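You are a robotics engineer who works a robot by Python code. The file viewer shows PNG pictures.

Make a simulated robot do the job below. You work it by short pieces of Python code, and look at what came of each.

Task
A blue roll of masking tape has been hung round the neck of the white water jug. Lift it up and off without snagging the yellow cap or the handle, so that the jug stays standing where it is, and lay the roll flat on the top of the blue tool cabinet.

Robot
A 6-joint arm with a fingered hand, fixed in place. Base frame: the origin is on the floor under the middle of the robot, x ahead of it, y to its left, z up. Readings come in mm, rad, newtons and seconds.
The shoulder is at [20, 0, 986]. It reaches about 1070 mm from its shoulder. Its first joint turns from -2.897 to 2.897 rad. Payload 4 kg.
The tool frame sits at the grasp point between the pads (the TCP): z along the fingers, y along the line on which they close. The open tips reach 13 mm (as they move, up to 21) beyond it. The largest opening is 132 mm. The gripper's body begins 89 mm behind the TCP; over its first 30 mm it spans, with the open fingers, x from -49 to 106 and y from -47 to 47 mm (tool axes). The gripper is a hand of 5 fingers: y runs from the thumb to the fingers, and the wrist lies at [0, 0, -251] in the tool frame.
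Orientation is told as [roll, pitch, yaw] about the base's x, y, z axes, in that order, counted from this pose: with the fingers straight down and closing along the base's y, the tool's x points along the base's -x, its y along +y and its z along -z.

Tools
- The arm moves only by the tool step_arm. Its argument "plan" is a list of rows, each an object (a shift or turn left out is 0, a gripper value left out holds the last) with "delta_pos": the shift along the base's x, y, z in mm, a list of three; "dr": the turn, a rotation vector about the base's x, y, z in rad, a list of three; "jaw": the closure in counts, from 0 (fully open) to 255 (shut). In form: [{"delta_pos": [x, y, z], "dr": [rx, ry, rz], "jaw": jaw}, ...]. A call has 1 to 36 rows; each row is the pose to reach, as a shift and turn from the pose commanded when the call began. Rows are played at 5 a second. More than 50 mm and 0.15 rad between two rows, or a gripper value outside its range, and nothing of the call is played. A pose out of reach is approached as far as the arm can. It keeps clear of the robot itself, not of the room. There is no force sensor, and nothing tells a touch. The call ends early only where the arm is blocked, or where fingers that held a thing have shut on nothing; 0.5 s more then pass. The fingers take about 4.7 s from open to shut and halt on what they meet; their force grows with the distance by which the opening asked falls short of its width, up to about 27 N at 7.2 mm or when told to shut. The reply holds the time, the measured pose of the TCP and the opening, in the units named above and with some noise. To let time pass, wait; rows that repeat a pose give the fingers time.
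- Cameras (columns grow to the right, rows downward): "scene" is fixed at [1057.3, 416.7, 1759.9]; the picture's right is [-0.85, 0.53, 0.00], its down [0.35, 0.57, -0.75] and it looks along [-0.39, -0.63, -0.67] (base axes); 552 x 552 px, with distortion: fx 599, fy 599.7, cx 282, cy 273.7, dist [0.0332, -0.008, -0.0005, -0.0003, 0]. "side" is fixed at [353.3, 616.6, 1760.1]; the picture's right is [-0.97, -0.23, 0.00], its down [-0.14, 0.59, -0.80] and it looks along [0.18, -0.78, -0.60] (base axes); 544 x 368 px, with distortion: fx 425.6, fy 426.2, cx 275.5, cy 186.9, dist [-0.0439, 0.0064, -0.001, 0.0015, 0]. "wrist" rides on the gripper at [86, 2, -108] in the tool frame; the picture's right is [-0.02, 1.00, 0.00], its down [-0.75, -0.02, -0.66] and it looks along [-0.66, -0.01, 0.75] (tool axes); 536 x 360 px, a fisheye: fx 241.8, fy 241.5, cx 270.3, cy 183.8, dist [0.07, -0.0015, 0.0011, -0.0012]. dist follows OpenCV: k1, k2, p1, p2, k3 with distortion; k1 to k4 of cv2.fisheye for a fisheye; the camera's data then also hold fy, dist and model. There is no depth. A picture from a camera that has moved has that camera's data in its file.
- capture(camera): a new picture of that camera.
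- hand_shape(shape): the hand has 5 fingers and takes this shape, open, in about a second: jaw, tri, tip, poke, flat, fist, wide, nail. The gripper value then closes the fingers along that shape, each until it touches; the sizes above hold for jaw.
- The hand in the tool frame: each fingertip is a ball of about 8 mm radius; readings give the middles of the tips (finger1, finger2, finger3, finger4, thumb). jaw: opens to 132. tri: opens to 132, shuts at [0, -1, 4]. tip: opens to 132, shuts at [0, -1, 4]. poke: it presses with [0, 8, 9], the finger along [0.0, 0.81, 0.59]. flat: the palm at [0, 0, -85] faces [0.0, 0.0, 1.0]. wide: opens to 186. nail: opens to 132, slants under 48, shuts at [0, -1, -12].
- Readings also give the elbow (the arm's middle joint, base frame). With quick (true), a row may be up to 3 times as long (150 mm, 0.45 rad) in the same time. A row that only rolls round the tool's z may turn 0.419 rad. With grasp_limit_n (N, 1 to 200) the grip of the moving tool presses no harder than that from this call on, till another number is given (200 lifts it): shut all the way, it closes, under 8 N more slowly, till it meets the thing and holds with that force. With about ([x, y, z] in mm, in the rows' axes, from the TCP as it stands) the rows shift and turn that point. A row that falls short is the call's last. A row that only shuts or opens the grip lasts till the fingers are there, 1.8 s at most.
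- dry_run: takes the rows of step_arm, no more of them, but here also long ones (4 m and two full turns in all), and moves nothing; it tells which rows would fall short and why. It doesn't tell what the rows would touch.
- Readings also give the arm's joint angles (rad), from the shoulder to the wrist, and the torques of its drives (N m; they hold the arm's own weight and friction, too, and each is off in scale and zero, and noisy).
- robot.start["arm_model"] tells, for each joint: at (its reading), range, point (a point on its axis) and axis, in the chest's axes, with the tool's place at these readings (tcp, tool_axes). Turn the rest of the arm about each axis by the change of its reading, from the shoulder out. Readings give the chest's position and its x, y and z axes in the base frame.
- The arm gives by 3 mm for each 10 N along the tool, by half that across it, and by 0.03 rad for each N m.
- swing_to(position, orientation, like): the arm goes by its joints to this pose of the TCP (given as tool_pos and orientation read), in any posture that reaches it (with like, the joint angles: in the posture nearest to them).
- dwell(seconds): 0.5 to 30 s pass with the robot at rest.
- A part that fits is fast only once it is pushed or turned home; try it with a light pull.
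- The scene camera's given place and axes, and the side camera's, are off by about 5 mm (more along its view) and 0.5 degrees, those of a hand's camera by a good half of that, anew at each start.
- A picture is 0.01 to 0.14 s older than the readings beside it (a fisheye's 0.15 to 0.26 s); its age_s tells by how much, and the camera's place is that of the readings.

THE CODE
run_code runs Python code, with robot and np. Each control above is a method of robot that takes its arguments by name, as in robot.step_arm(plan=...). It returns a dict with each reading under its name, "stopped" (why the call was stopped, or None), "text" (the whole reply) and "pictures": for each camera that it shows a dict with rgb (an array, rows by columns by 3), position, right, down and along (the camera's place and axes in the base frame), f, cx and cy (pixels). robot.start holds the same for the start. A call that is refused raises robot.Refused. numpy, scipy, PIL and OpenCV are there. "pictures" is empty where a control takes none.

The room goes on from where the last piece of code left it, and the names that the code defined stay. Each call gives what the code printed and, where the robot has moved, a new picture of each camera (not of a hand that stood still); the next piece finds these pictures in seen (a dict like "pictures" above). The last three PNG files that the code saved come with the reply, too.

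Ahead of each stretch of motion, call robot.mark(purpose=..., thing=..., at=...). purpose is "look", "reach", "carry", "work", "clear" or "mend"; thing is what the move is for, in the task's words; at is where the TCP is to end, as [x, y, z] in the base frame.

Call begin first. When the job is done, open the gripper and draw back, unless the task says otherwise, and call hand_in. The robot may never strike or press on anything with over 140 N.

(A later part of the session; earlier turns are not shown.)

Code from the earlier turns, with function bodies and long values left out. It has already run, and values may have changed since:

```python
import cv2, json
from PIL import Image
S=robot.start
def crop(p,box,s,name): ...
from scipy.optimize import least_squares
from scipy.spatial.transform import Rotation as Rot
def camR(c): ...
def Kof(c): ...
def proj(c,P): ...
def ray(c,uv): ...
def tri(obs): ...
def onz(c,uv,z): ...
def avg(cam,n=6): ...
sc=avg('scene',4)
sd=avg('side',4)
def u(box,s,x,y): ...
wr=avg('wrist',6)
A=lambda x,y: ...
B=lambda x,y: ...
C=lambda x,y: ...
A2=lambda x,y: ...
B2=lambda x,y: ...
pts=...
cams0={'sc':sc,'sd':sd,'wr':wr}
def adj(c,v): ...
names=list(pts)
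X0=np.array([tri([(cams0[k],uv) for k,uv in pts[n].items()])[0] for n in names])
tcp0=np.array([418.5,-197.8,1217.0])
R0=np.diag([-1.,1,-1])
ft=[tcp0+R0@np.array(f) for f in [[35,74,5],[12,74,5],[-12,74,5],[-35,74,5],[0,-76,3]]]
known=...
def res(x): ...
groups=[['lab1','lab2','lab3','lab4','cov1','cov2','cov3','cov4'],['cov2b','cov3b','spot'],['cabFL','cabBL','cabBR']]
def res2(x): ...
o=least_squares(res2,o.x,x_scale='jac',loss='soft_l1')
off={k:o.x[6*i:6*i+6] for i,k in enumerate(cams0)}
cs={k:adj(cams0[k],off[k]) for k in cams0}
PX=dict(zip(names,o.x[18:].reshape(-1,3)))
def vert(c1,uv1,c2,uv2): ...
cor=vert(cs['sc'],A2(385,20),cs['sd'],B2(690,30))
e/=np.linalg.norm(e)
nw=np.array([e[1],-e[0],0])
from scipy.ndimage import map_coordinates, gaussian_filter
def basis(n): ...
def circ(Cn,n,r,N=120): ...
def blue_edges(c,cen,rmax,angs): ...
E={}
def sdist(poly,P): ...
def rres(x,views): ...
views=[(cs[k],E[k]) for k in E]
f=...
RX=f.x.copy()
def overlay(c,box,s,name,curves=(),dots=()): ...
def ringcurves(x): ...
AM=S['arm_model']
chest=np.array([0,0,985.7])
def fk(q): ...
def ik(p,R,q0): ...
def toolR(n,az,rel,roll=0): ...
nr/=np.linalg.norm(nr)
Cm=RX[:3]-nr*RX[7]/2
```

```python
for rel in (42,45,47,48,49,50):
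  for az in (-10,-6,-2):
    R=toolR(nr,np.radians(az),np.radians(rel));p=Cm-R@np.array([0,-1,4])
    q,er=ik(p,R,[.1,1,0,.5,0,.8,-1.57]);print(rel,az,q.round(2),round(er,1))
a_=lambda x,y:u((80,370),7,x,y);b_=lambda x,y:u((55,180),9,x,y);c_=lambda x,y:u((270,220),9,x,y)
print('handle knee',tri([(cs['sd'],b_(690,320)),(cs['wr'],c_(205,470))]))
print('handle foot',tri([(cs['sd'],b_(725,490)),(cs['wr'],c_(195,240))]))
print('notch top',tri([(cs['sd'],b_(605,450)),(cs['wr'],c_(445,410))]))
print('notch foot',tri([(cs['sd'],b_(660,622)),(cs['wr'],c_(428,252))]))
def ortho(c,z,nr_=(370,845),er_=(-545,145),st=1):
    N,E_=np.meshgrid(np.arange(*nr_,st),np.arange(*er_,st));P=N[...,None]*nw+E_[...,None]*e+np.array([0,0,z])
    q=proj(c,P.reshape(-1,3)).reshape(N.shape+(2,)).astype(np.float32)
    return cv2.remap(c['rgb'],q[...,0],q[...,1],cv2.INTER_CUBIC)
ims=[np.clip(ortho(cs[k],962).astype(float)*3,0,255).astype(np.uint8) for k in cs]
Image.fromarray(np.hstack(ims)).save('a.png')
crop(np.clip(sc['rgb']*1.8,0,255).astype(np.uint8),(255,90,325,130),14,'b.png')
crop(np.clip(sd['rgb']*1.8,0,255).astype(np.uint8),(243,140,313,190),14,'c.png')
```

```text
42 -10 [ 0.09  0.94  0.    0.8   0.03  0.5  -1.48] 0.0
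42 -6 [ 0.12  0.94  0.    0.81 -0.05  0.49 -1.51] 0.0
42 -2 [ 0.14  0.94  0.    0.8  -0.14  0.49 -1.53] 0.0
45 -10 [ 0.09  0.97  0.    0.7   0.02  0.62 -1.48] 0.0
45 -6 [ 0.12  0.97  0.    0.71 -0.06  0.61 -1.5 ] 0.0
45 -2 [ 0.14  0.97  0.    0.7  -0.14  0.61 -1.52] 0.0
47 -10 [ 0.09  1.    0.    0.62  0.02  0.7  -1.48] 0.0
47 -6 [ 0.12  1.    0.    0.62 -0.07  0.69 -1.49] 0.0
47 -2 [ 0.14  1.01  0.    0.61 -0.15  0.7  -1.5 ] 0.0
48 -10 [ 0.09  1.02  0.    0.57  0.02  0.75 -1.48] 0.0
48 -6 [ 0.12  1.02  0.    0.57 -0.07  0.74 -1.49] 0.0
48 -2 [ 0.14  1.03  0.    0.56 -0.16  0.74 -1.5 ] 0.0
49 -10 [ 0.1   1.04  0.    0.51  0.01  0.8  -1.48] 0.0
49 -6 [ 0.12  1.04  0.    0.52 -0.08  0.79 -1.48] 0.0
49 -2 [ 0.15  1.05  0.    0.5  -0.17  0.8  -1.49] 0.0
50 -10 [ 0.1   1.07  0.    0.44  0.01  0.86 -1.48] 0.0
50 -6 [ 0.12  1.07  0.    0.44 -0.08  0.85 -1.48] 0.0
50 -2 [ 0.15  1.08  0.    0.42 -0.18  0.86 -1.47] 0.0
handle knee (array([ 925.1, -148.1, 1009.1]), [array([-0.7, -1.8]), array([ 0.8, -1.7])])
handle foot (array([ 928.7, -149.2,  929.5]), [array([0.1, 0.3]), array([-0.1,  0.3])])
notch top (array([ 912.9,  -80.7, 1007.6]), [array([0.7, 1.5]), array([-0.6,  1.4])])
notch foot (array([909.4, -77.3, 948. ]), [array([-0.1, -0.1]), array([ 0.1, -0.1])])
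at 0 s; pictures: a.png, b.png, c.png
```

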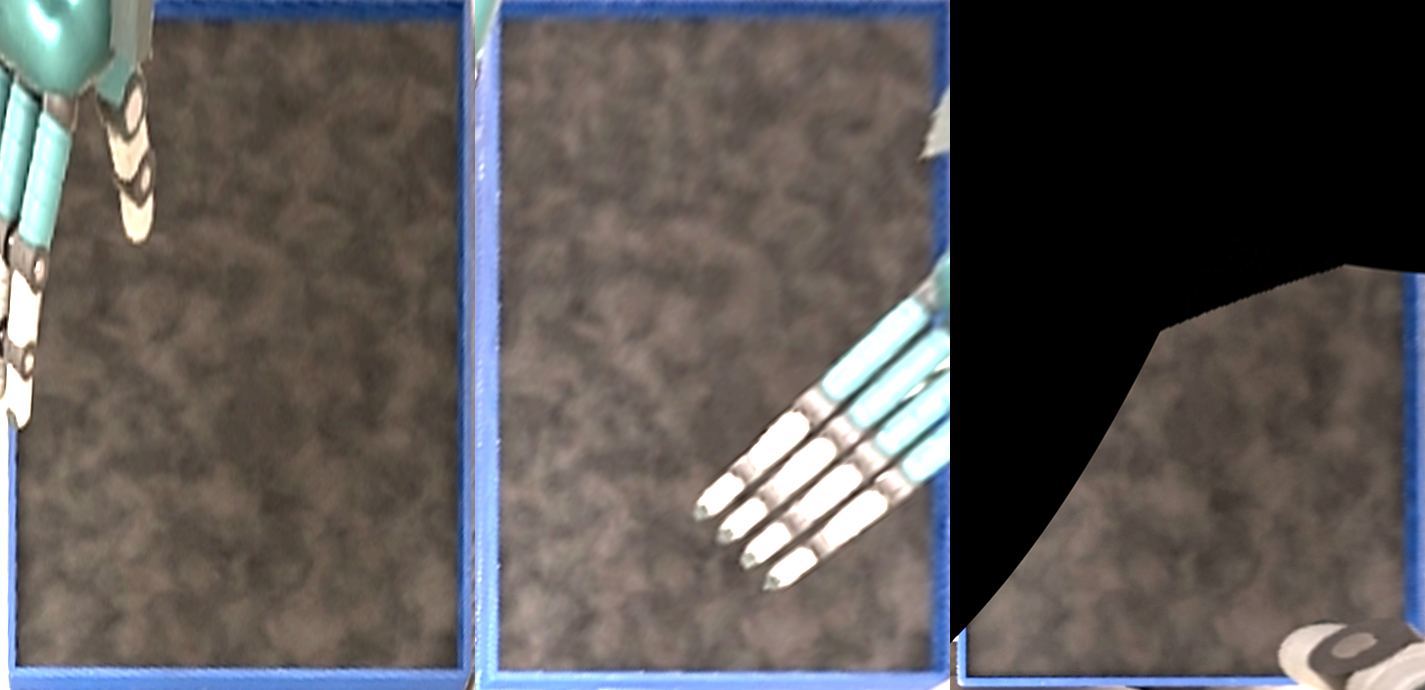

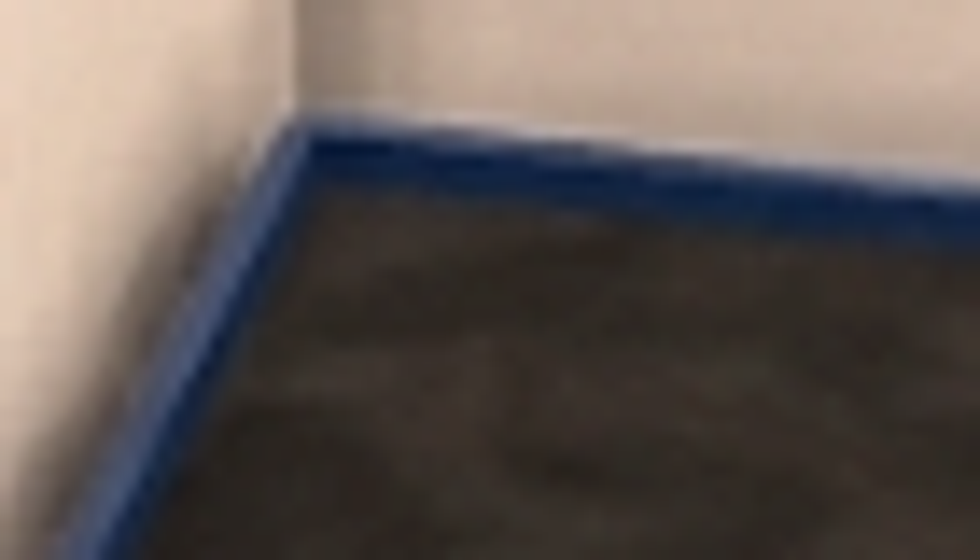

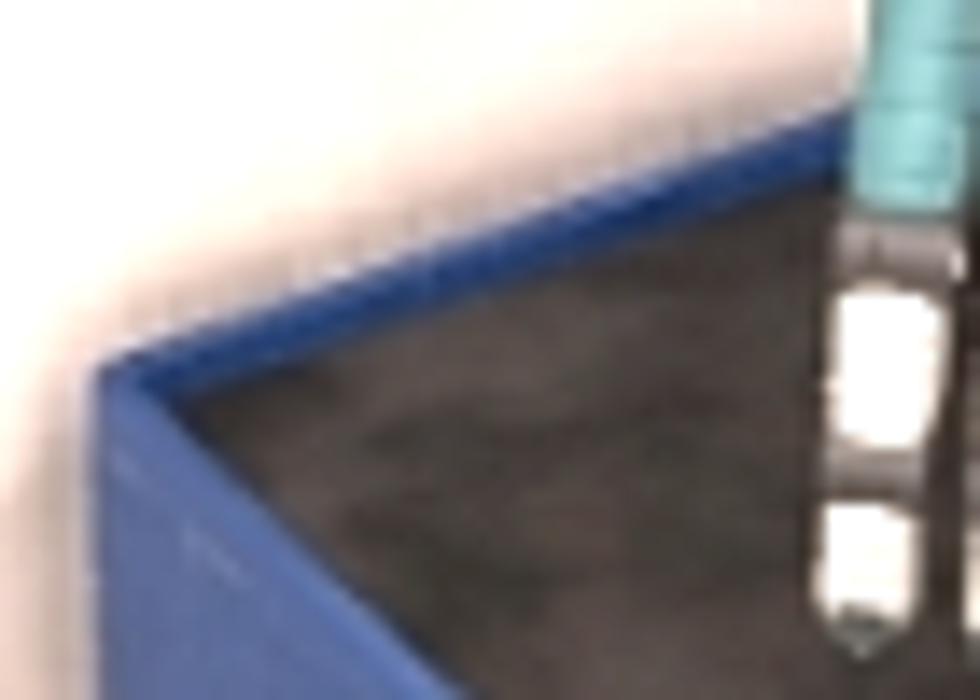

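```python
Rg=toolR(nr,np.radians(-6),np.radians(49));pg=Cm-Rg@np.array([0,-1,4])
robot.mark(purpose='reach',thing='blue roll of masking tape',at=[float(v) for v in pg])
r=robot.hand_shape(shape='tri');print(r['text'])
crop(robot.capture(camera='scene')['pictures']['scene'],(350,50,510,230),6,'a.png')
crop(robot.capture(camera='side')['pictures']['side'],(280,85,400,205),8,'b.png')
```

```text
time: 0.9
tool_pos: [418.5, -197.7, 1217.0]
orientation: [0.001, 0.001, 0.0]
width: 132.0
shape: tri
fingertips: [[34.9, 100.6, -9.4], [13.0, 73.7, 6.0], [-12.1, 74.3, 4.3], [-34.9, 99.8, -9.9], [-0.6, -75.9, 2.6]]
joint angles: [0.463, 0.103, 0.0, 1.484, -0.007, 1.555, -2.026]
joint torques: [1.51, -13.08, 0.7, -9.58, -0.08, 0.05, 0.05]
elbow: [97.6, -38.9, 1436.0]
chest position: [0.5, -1.2, 985.4]
chest axes: [[1.0, 0.0, 0.0], [0.0, 1.0, 0.0], [0.0, 0.0, 1.0]]
at 1 s; pictures: scene, wrist, side, a.png, b.png
```

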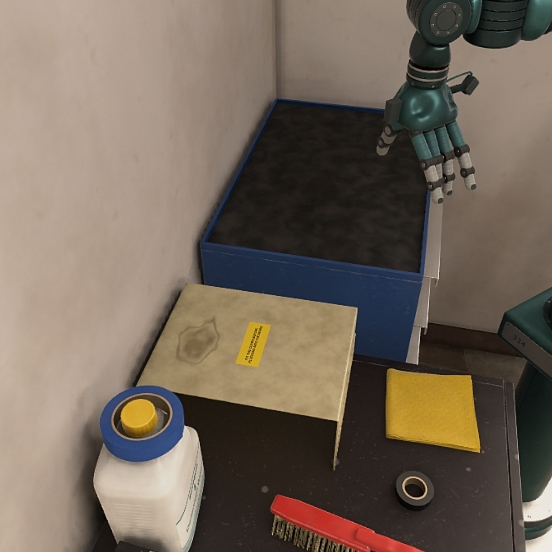

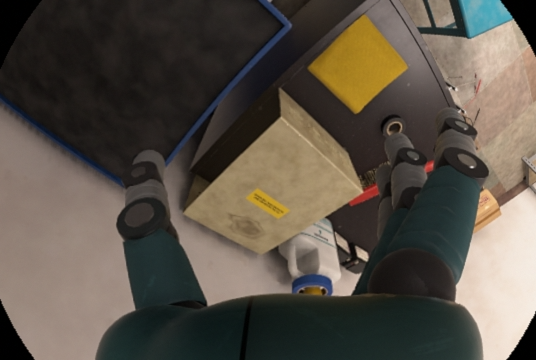

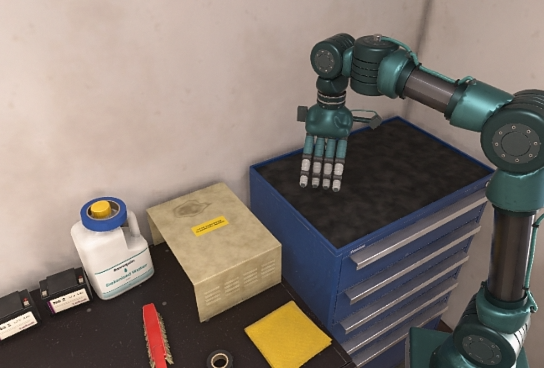

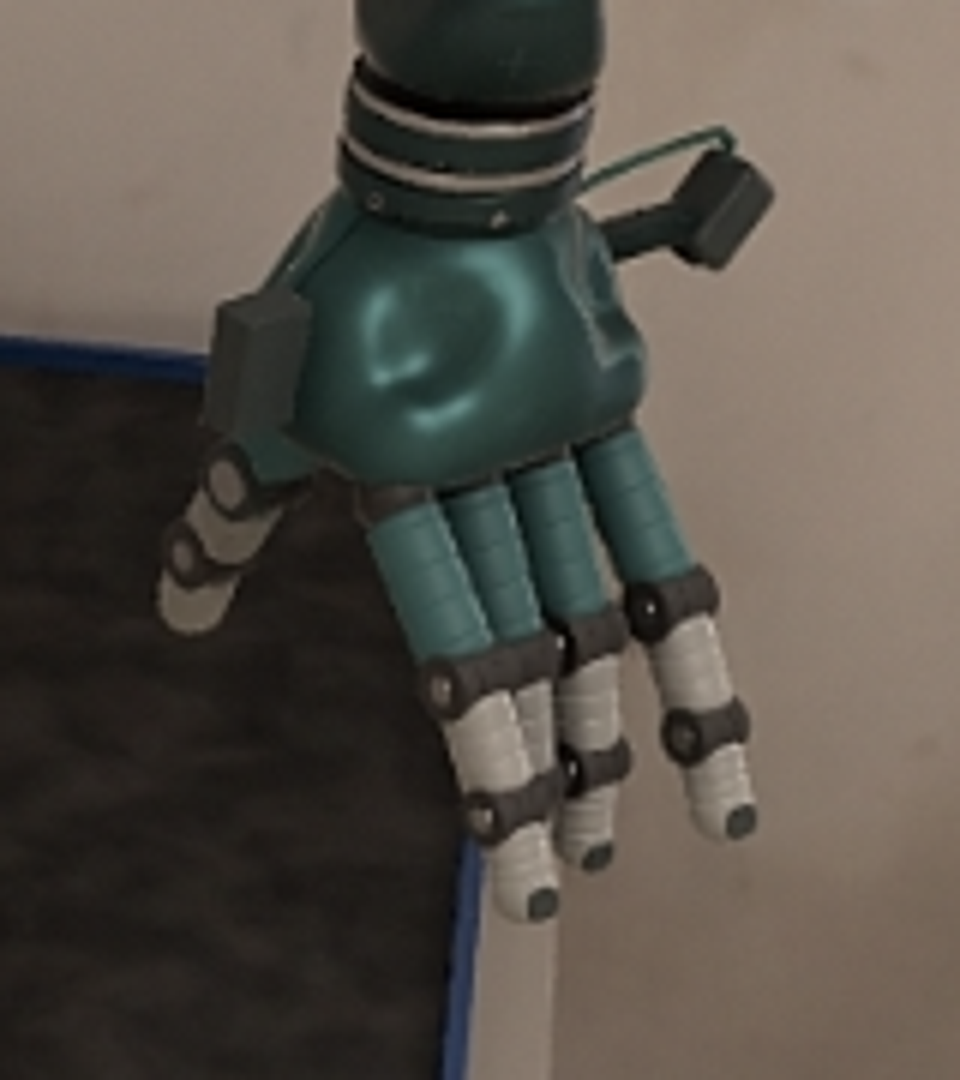

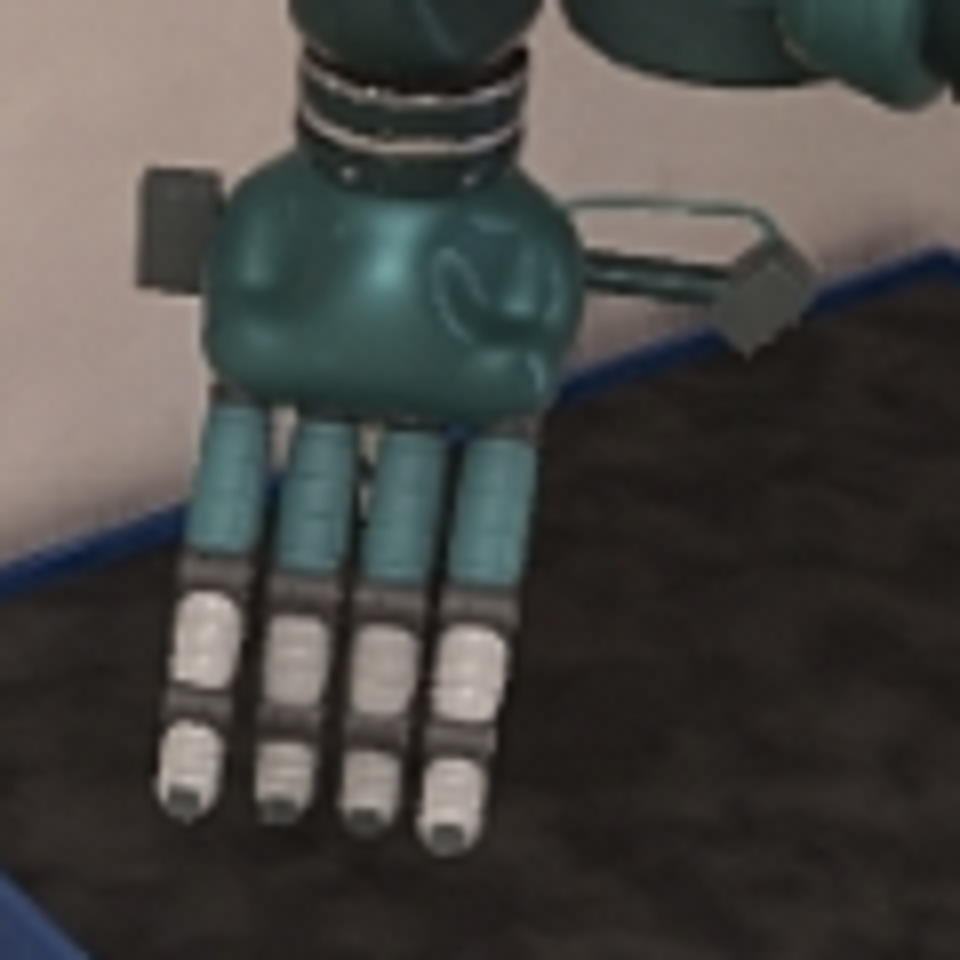

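```python
def Rread(r): return Rot.from_euler('xyz',r['orientation']).as_matrix()@R0
cmd={'p':np.array(r['tool_pos'],float),'R':Rread(r)}
def rows(poses,jaws=None):
    out=[]
    for i,(p,R) in enumerate(poses):
        d={'delta_pos':[float(v) for v in p-cmd['p']],'dr':[float(v) for v in Rot.from_matrix(R@cmd['R'].T).as_rotvec()]}
        if jaws is not None: d['jaw']=int(jaws[i])
        out.append(d)
    return out
def slerp(Ra,Rb,s): return Rot.from_rotvec(Rot.from_matrix(Rb@Ra.T).as_rotvec()*s).as_matrix()@Ra
def line(p,R,N,p0=None,Ra=None):
    p0=cmd['p'] if p0 is None else p0;Ra=cmd['R'] if Ra is None else Ra
    t=np.arange(1,N+1)/N;s=3*t**2-2*t**3
    return [(p0+(p-p0)*k,slerp(Ra,R,k)) for k in s]
def go(poses,jaws=None,**kw):
    r=robot.step_arm(plan=rows(poses,jaws),**kw);print(r['stopped']);print(r['text'])
    cmd['p'],cmd['R']=poses[-1][0].copy(),poses[-1][1].copy()
    print('err',(np.array(r['tool_pos'])-cmd['p']).round(1),Rot.from_matrix(Rread(r)@cmd['R'].T).as_rotvec().round(3));return r
Rg=toolR(nr,np.radians(-6),np.radians(49),np.radians(3));pg=Cm-nr*1.0-Rg@np.array([0,-1,4])
for t in r['fingertips']:
    P=pg+Rg@np.array(t);print(P.round(1),'above roll bottom',round((P-Cm)@nr+RX[7]/2,1),'wall gap',round(850-P@nw-10))
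ppre=pg-75*Rg[:,2]
P1=line(ppre,Rg,17)
print(robot.dry_run(plan=rows(P1+line(pg,Rg,5,ppre,Rg)))['text'])
q=np.array(r['joint angles'])
for p,R in P1+[(pg,Rg)]:
    q,er=ik(p,R,q);print(q.round(2),round(er,1))
```

```text
[ 942.2   10.7 1041.4] above roll bottom 4.0 wall gap 183
[ 965.7  -19.1 1043. ] above roll bottom 5.3 wall gap 145
[ 981.9  -22.3 1062. ] above roll bottom 23.1 wall gap 132
[ 990.1   -0.6 1090.9] above roll bottom 50.0 wall gap 141
[ 957.7 -169.  1038.2] above roll bottom 8.9 wall gap 45
every row is in reach
fingertips at the last pose, as now bent (base frame): [[942.0, 10.0, 1041.0], [966.0, -19.0, 1044.0], [982.0, -23.0, 1061.0], [990.0, -1.0, 1091.0], [957.0, -169.0, 1037.0]]
[ 0.49  0.11  0.    1.48 -0.21  1.55 -1.86] 0.0
[ 0.51  0.13  0.    1.46 -0.36  1.52 -1.71] 0.0
[ 0.5   0.16  0.    1.44 -0.41  1.48 -1.65] 0.0
[ 0.47  0.19  0.    1.43 -0.4   1.42 -1.62] 0.0
[ 0.44  0.22  0.    1.41 -0.38  1.35 -1.6 ] 0.0
[ 0.4   0.26  0.    1.38 -0.36  1.28 -1.58] 0.0
[ 0.36  0.31  0.    1.35 -0.33  1.19 -1.56] 0.0
[ 0.33  0.36  0.    1.31 -0.3   1.11 -1.54] 0.0
[ 0.3   0.42  0.    1.27 -0.27  1.02 -1.52] 0.0
[ 0.26  0.48  0.    1.22 -0.25  0.94 -1.51] 0.0
[ 0.24  0.54  0.    1.16 -0.22  0.87 -1.49] 0.0
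[ 0.21  0.61  0.    1.1  -0.2   0.81 -1.48] 0.0
[ 0.19  0.67  0.    1.03 -0.19  0.76 -1.46] 0.0
[ 0.18  0.72  0.    0.97 -0.17  0.72 -1.45] 0.0
[ 0.16  0.77  0.    0.91 -0.16  0.7  -1.44] 0.0
[ 0.16  0.8   0.    0.87 -0.15  0.69 -1.43] 0.0
[ 0.15  0.81  0.    0.85 -0.15  0.68 -1.43] 0.0
[ 0.14  1.05  0.    0.51 -0.15  0.79 -1.41] 0.0
at 1 s; pictures: scene, wrist, side
```

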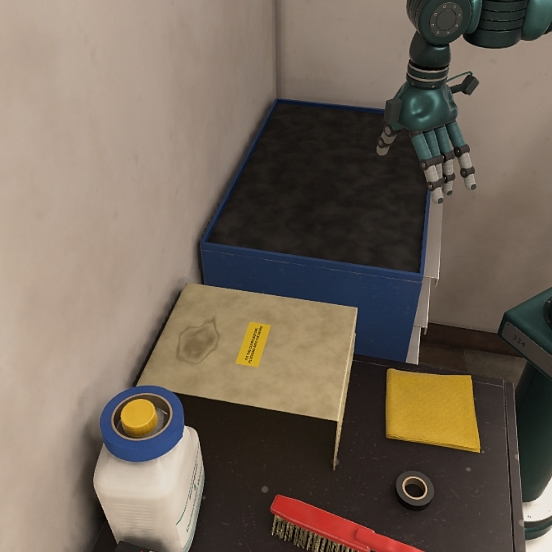

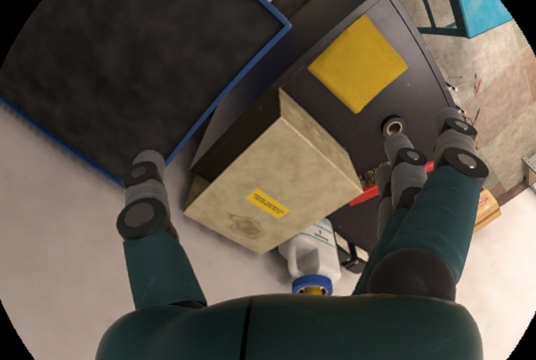

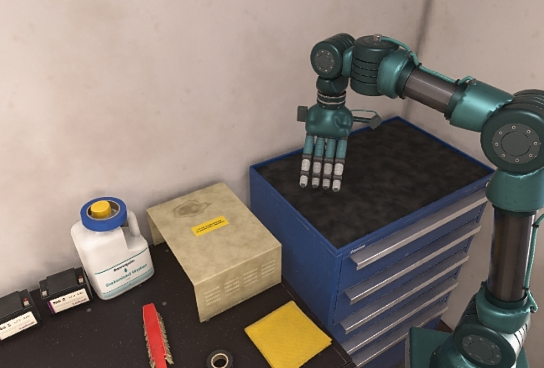

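```python
def jline(qa,p,R,N,p0=None,Ra=None):
    p0=cmd['p'] if p0 is None else p0;Ra=cmd['R'] if Ra is None else Ra
    qb,er=ik(p,R,[qa[0],.6,0,1.,0,.8,-1.5]);assert er<.5
    a,b,_=fk(qa);dp=p0-a;dR=Rot.from_matrix(Ra@b.T).as_rotvec()
    t=np.arange(1,N+1)/N;out=[]
    for s in 3*t**2-2*t**3:
        a,b,_=fk(qa+(qb-qa)*s);out.append((a+dp*(1-s),Rot.from_rotvec(dR*(1-s)).as_matrix()@Rot.from_matrix(b).as_matrix()))
    out[-1]=(p,R);return out
P1=jline(np.array(r['joint angles']),ppre,Rg,18)
pp=np.array([cmd['p']]+[p for p,_ in P1]);print(pp.round(),np.linalg.norm(np.diff(pp,axis=0),axis=1).max())
d=robot.dry_run(plan=rows(P1))['text'];print(d)
assert 'every row' in d
r=go(P1)
w1=avg('wrist',4);s1=avg('scene',3);d1=avg('side',3);r1=r
crop(w1,(110,20,470,290),3,'a.png');crop(s1,(60,280,330,530),4,'b.png');crop(d1,(40,100,280,310),4,'c.png')
```

```text
[[ 418. -198. 1217.]
 [ 423. -199. 1216.]
 [ 437. -201. 1214.]
 [ 458. -204. 1210.]
 [ 486. -207. 1205.]
 [ 520. -209. 1199.]
 [ 558. -209. 1192.]
 [ 599. -207. 1184.]
 [ 642. -203. 1175.]
 [ 685. -195. 1165.]
 [ 727. -185. 1155.]
 [ 766. -172. 1145.]
 [ 802. -158. 1135.]
 [ 833. -143. 1126.]
 [ 860. -128. 1118.]
 [ 881. -115. 1111.]
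 [ 897. -104. 1105.]
 [ 906.  -97. 1102.]
 [ 909.  -95. 1101.]] 44.69007545285193
every row is in reach
fingertips at the last pose, as now bent (base frame): [[888.0, 9.0, 1094.0], [912.0, -20.0, 1097.0], [929.0, -23.0, 1114.0], [937.0, -1.0, 1143.0], [904.0, -170.0, 1090.0]]
None
time: 5.0
tool_pos: [908.9, -95.1, 1101.0]
orientation: [0.16, -0.782, -0.21]
width: 132.0
shape: tri
fingertips: [[34.9, 101.0, -10.4], [13.0, 73.7, 6.0], [-12.1, 74.3, 4.3], [-35.6, 100.2, -9.6], [-0.6, -75.9, 2.6]]
joint angles: [0.154, 0.806, 0.0, 0.862, -0.154, 0.679, -1.433]
joint torques: [1.83, -31.68, 0.48, -10.38, -0.12, -1.01, 0.08]
elbow: [372.6, -54.2, 1267.2]
joints allow a turn about the tool's z of: [4.363, -1.571]
chest position: [0.5, -1.2, 985.4]
chest axes: [[1.0, 0.0, 0.0], [0.0, 1.0, 0.0], [0.0, 0.0, 1.0]]
err [-0.6 -0.6  0.4] [0.    0.001 0.004]
at 5 s; pictures: scene, wrist, side, a.png, b.png, c.png
```

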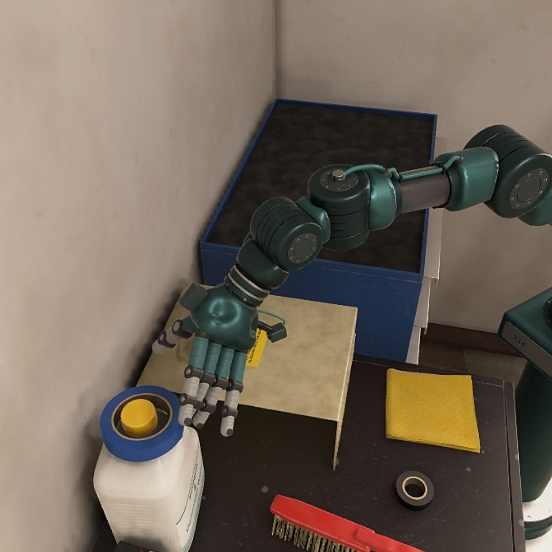

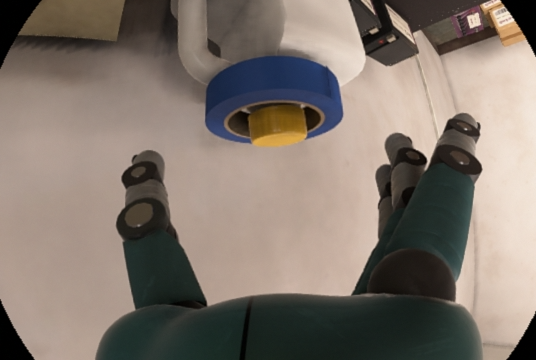

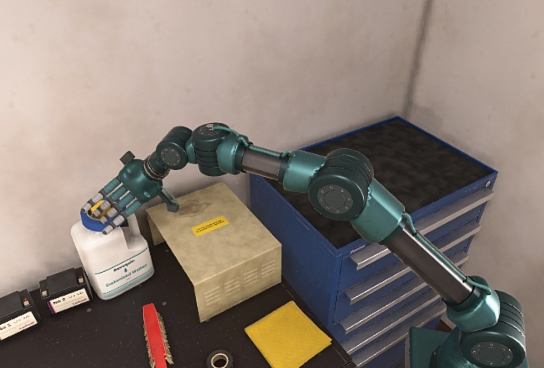

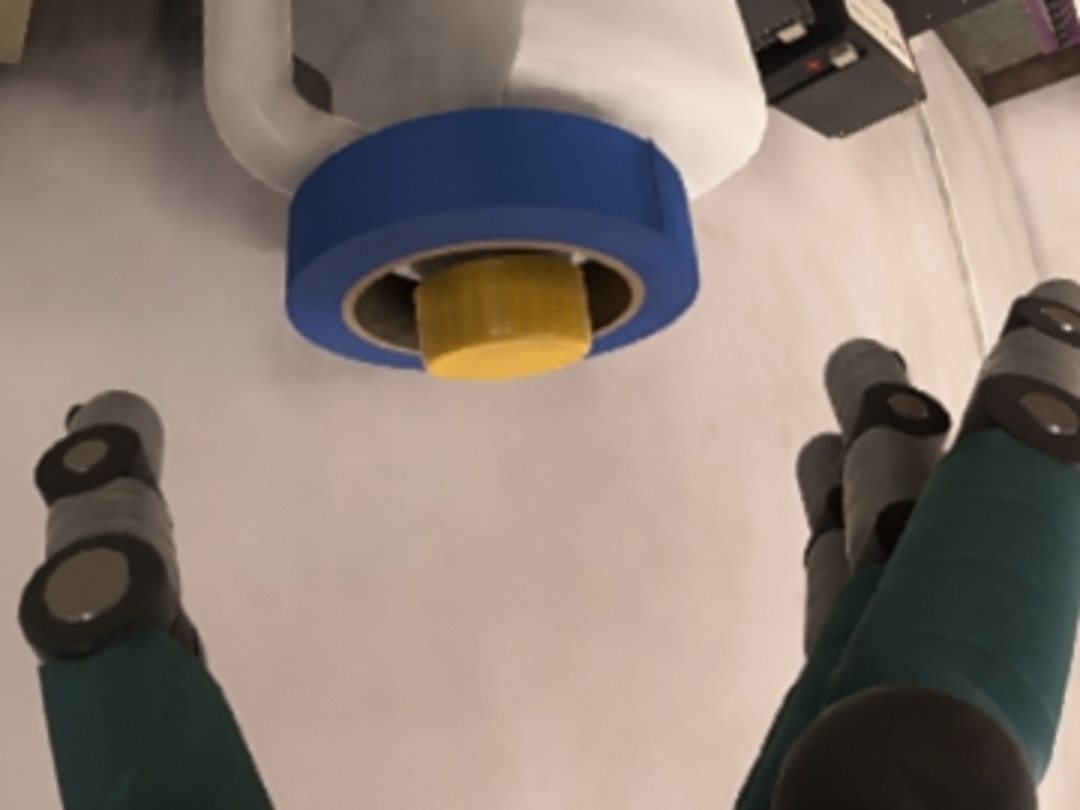

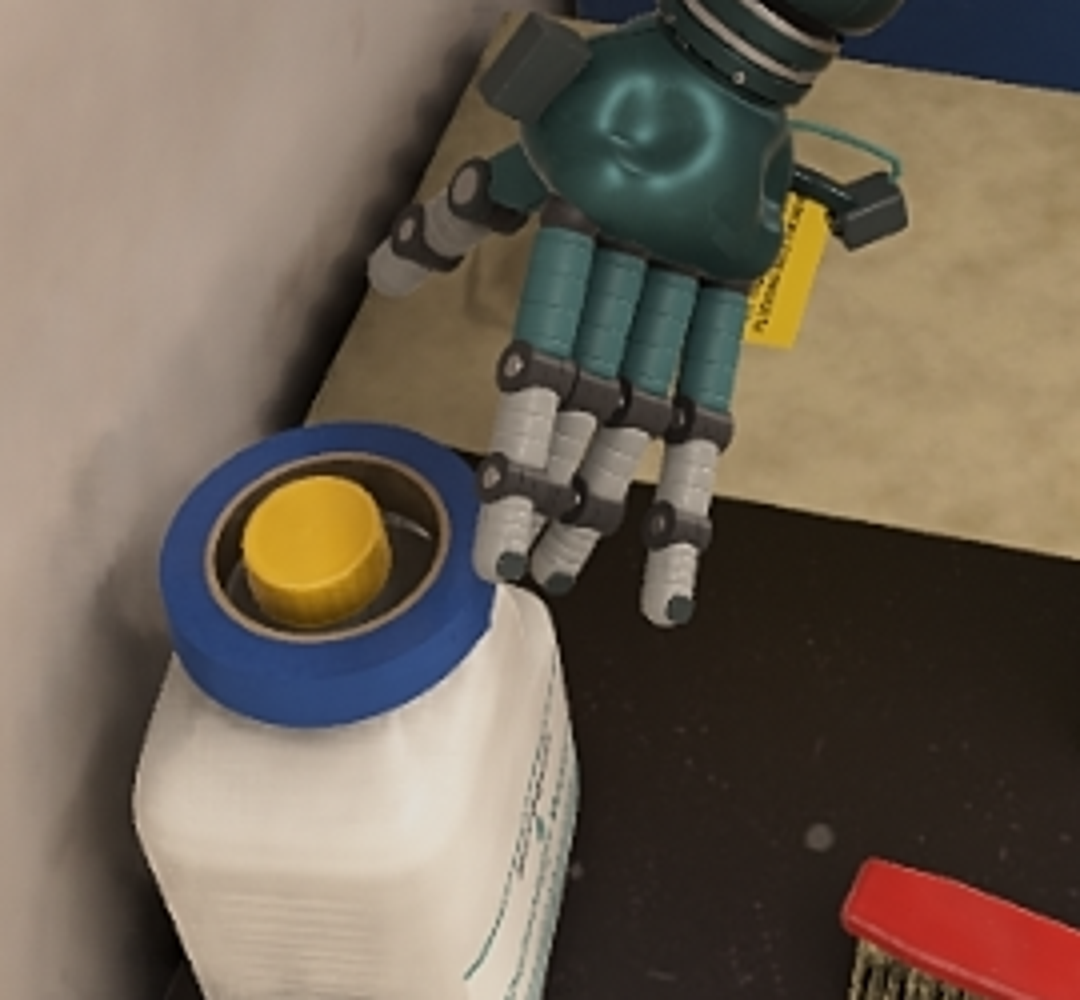

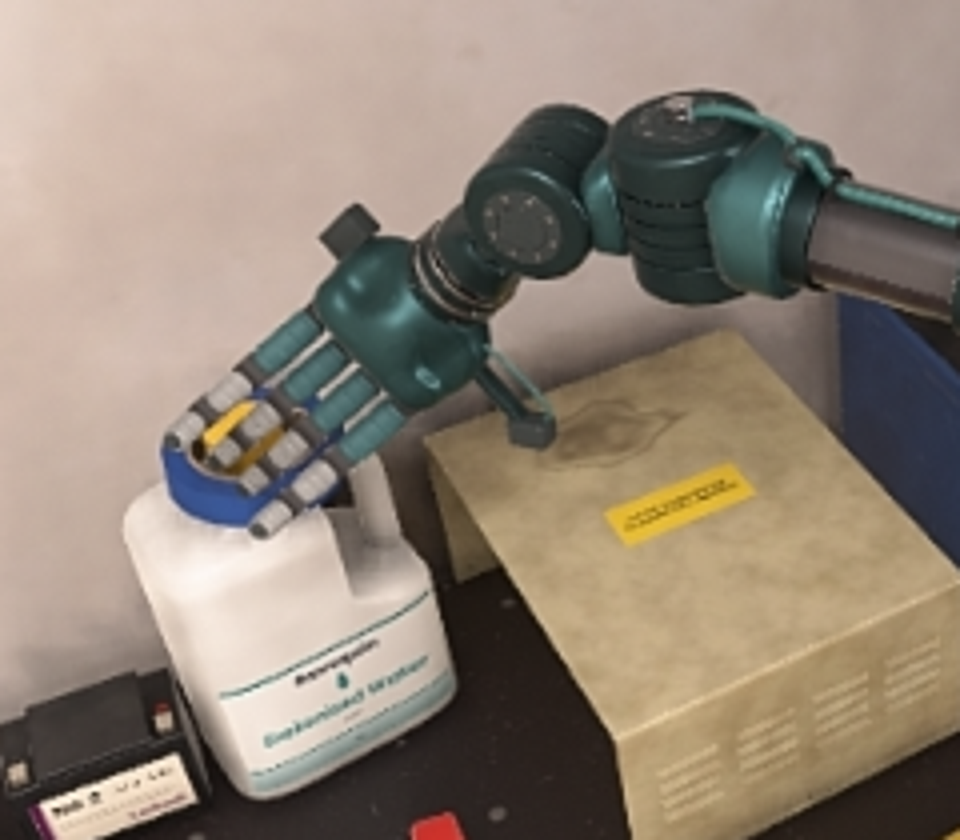

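```python
def wadj(c,Rt,v):
    M=Rt@R0.T;return adj(c,np.r_[M@v[:3],M@v[3:]])
R1=Rread(r1);p1=np.array(r1['tool_pos']);ft1=[p1+R1@np.array(t) for t in r1['fingertips']]
wc=wadj(w1,R1,off['wr'])
W=lambda x,y:u((110,20),3,x,y)
ang=np.radians(np.r_[np.arange(130,415,5)])
_,eo=blue_edges(w1,W(492,270),90,ang)
ei,_=blue_edges(w1,W(492,298),90,np.radians(np.arange(150,385,6)))
E['w1']=(ei,eo)
def balls(c,F,rad=9): return [circ(P,P-c['position'],rad,30) for P in F]
overlay(wc,(110,30,430,210),4,'a.png',ringcurves(RX)+balls(wc,ft1),E['w1'])
s1a=adj(s1,off['sc']);d1a=adj(d1,off['sd'])
overlay(s1a,(90,310,300,470),6,'b.png',ringcurves(RX)+balls(s1a,ft1))
overlay(d1a,(70,170,190,250),10,'c.png',balls(d1a,ft1))
```

```text
at 5 s; pictures: a.png, b.png, c.png
```

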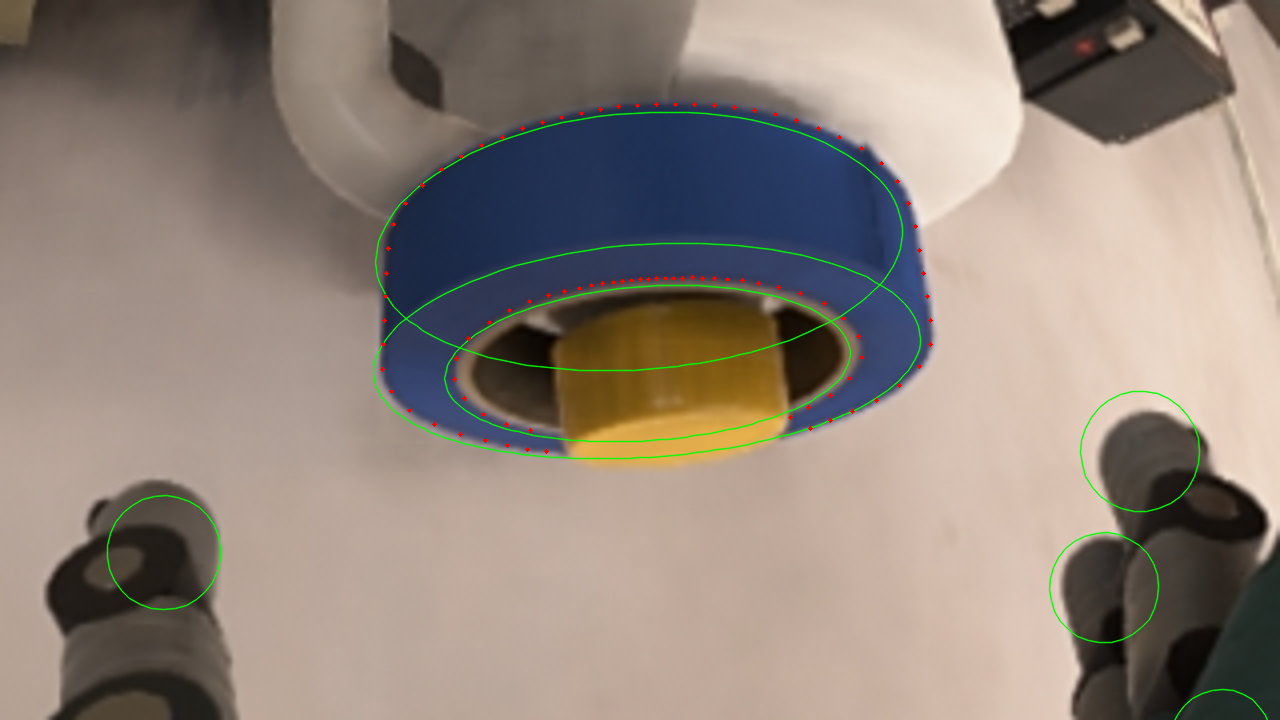

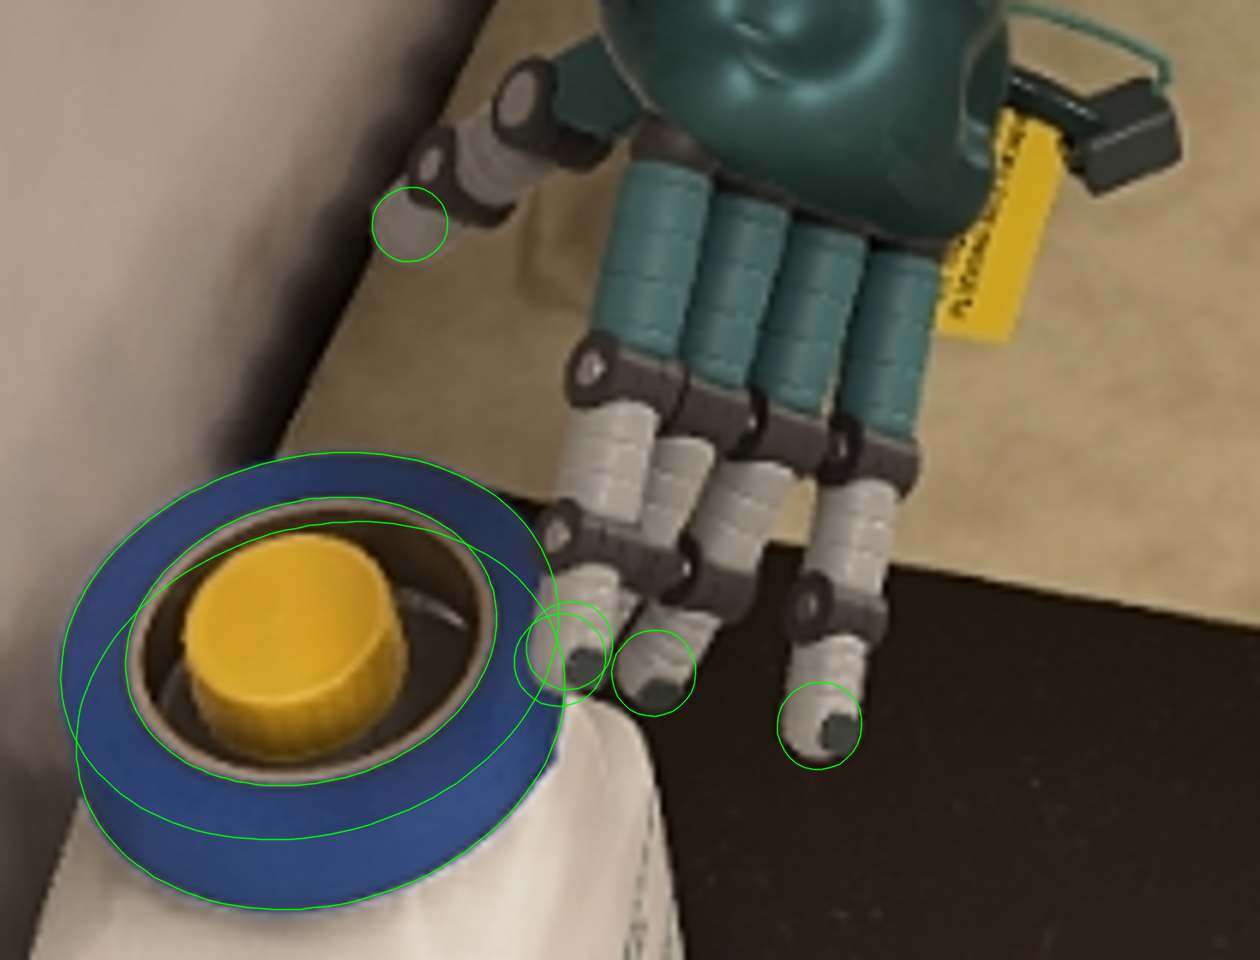

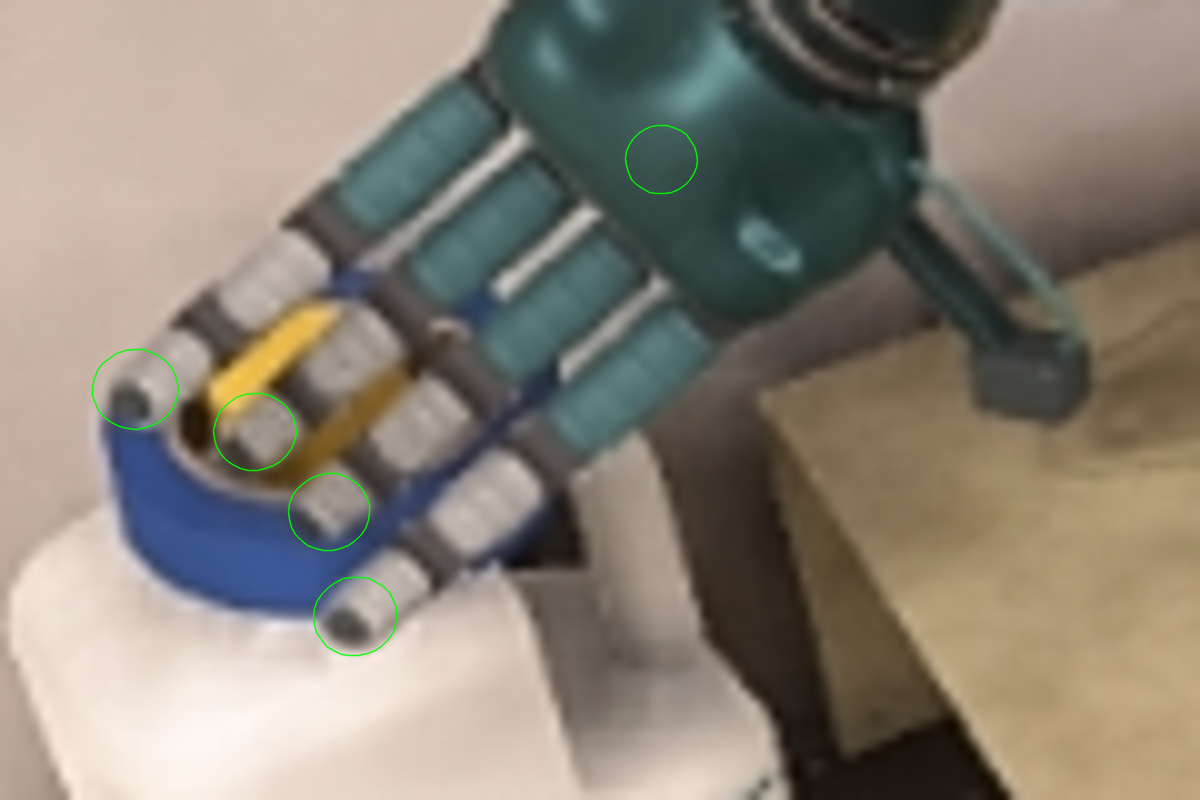

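```python
nom=np.array([[35,100.6,-9.8],[12,74,5],[-12,74,5],[-35,100.3,-9.8],[0,-76,3]])
fn=[p1+R1@t for t in nom]
sa=lambda x,y:u((90,310),6,x,y);da=lambda x,y:u((70,170),10,x,y);wa=lambda x,y:u((110,30),4,x,y)
kn1=[('sc',fn[0],sa(821,724)),('sc',fn[1],sa(655,673)),('sc',fn[3],sa(569,650)),('sc',fn[4],sa(411,226)),('sd',fn[0],da(358,617)),('sd',fn[1],da(331,508)),('sd',fn[2],da(256,433)),('sd',fn[3],da(136,390)),('w1',fn[1],wa(1151,461)),('w1',fn[2],wa(1109,586)),('w1',fn[4],wa(158,541))]
nx=len(o.x)
def res3(x):
    r=list(res2(x[:nx]));c_={k:adj(cams0[k],x[6*i:6*i+6]) for i,k in enumerate(cams0)}
    c_['w1']=adj(wadj(w1,R1,x[12:18]),x[nx+8:nx+14])
    r+=list(x[nx+8:nx+11]/.5)+list(x[nx+11:nx+14]/.002)
    for k,P,uv in kn1:r+=list((proj(c_[k],P)[0]-uv)/(1.0 if k=='w1' else .6))
    r+=list(rres(x[nx:nx+8],[(c_[k],E[k]) for k in('sc','sd','w1')])/1.2)
    return np.array(r)
o3=least_squares(res3,np.r_[o.x,RX,np.zeros(6)],x_scale='jac',loss='soft_l1',max_nfev=25)
print(o3.x[:18].reshape(3,6).round(4));print(o3.x[nx:].round(3))
off={k:o3.x[6*i:6*i+6] for i,k in enumerate(cams0)};cs={k:adj(cams0[k],off[k]) for k in cams0}
PX=dict(zip(names,o3.x[18:nx].reshape(-1,3)));RX=o3.x[nx:nx+8].copy()
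print({n:PX[n].round(1) for n in('cap','cabFL','cabBL','cabBR','spot')})
wc=adj(wadj(w1,R1,off['wr']),o3.x[nx+8:])
capc=[circ(PX['cap'],[0,0,1],23),circ(PX['cap']-[0,0,25],[0,0,1],24)]
overlay(wc,(110,30,430,210),4,'a.png',ringcurves(RX)+balls(wc,fn,8)+capc)
# mat height by texture agreement
def g(c,z):
    a=ortho(c,z,(450,680),(-120,100),2).astype(float).mean(2);a=gaussian_filter(a,1.5)-gaussian_filter(a,10);return (a-a.mean())/a.std()
for z in range(954,970,2): print(z,round((g(cs['sc'],z)*g(cs['wr'],z))[30:,25:].mean(),3),round((g(cs['sc'],z)*g(cs['sd'],z))[:,:45].mean()/g(cs['sd'],z)[:,:45].std(),3))
```

```text
[[ 0.4174 -0.3753 -0.4859  0.006  -0.0027 -0.002 ]
 [-0.8399 -1.0645  1.8732 -0.0005  0.0055 -0.0039]
 [ 3.2878 -1.6354  0.3767 -0.0003 -0.0043  0.0049]]
[ 965.203  -94.711 1058.403   -0.087   -0.057   55.648   41.736   24.936    0.185   -0.25     0.026   -0.002   -0.      -0.001]
{'cap': array([ 969.8,  -93.4, 1070.9]), 'cabFL': array([ 364.8, -171.6,  969.8]), 'cabBL': array([ 687.9, -493.9,  969.9]), 'cabBR': array([ 211.2, -969.9,  969.9]), 'spot': array([810.5, -33.3, 801.5])}
954 0.486 0.793
956 0.543 0.919
958 0.585 1.015
960 0.602 1.076
962 0.593 1.094
964 0.56 1.065
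966 0.508 0.993
968 0.445 0.886
at 5 s; pictures: a.png
```

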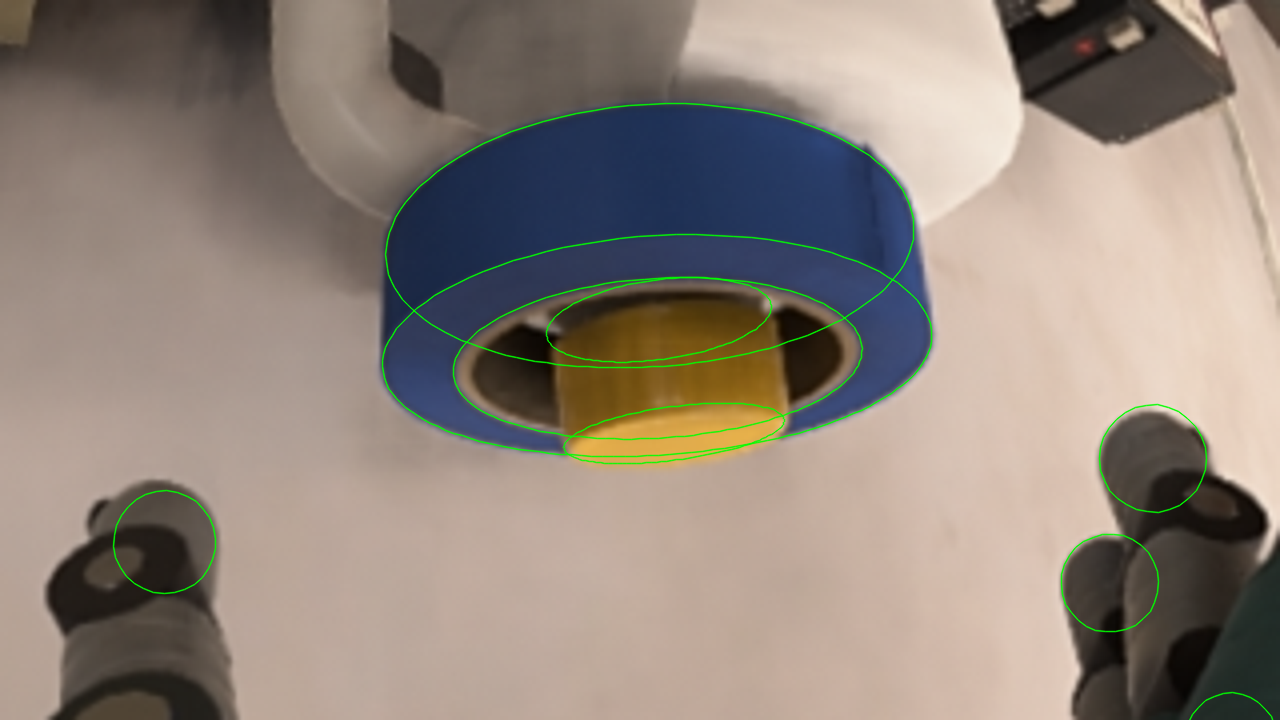

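```python
nr=np.array([RX[3],RX[4],1]);nr/=np.linalg.norm(nr);Cm=RX[:3]-nr*RX[7]/2
Rg=toolR(nr,np.radians(-6),np.radians(49.3),np.radians(2.8));pg=Cm-nr*1.0-Rg@np.array([0,-1,4])
for t in nom:
    P=pg+Rg@t;print(P.round(1),'above roll bottom',round((P-Cm)@nr+RX[7]/2,1))
robot.mark(purpose='reach',thing='blue roll of masking tape',at=[float(v) for v in pg])
r=go(line(pg,Rg,7))
w2=avg('wrist',3);s2=avg('scene',2);d2=avg('side',2);R2=Rread(r);p2=np.array(r['tool_pos']);f2=[p2+R2@t for t in nom]
wc=wadj(w2,R2,off['wr'])
overlay(wc,(110,60,470,290),3,'a.png',ringcurves(RX)+balls(wc,f2,8))
crop(s2,(70,320,290,520),5,'b.png');crop(d2,(50,160,200,300),7,'c.png')
```

```text
[ 942.4   11.7 1041.6] above roll bottom 4.1
[ 966.3  -18.  1044.4] above roll bottom 6.6
[ 982.9  -21.6 1061.4] above roll bottom 22.2
[ 990.8    0.7 1091. ] above roll bottom 49.7
[ 958.2 -168.1 1037.1] above roll bottom 8.6
None
time: 6.9
tool_pos: [962.0, -93.2, 1047.6]
orientation: [0.16, -0.782, -0.21]
width: 132.0
shape: tri
fingertips: [[34.9, 101.0, -10.4], [13.0, 73.7, 6.0], [-12.1, 74.3, 4.3], [-35.6, 100.2, -9.6], [-0.6, -75.9, 2.6]]
joint angles: [0.141, 1.045, 0.0, 0.513, -0.155, 0.789, -1.408]
joint torques: [1.3, -34.83, 0.53, -10.19, 0.03, -1.01, 0.05]
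elbow: [428.0, -56.9, 1176.7]
joints allow a turn about the tool's z of: [4.363, -1.571]
chest position: [0.5, -1.2, 985.4]
chest axes: [[1.0, 0.0, 0.0], [0.0, 1.0, 0.0], [0.0, 0.0, 1.0]]
err [-1.6 -0.2 -0.3] [-0.001  0.003  0.004]
at 7 s; pictures: scene, wrist, side, a.png, b.png, c.png
```

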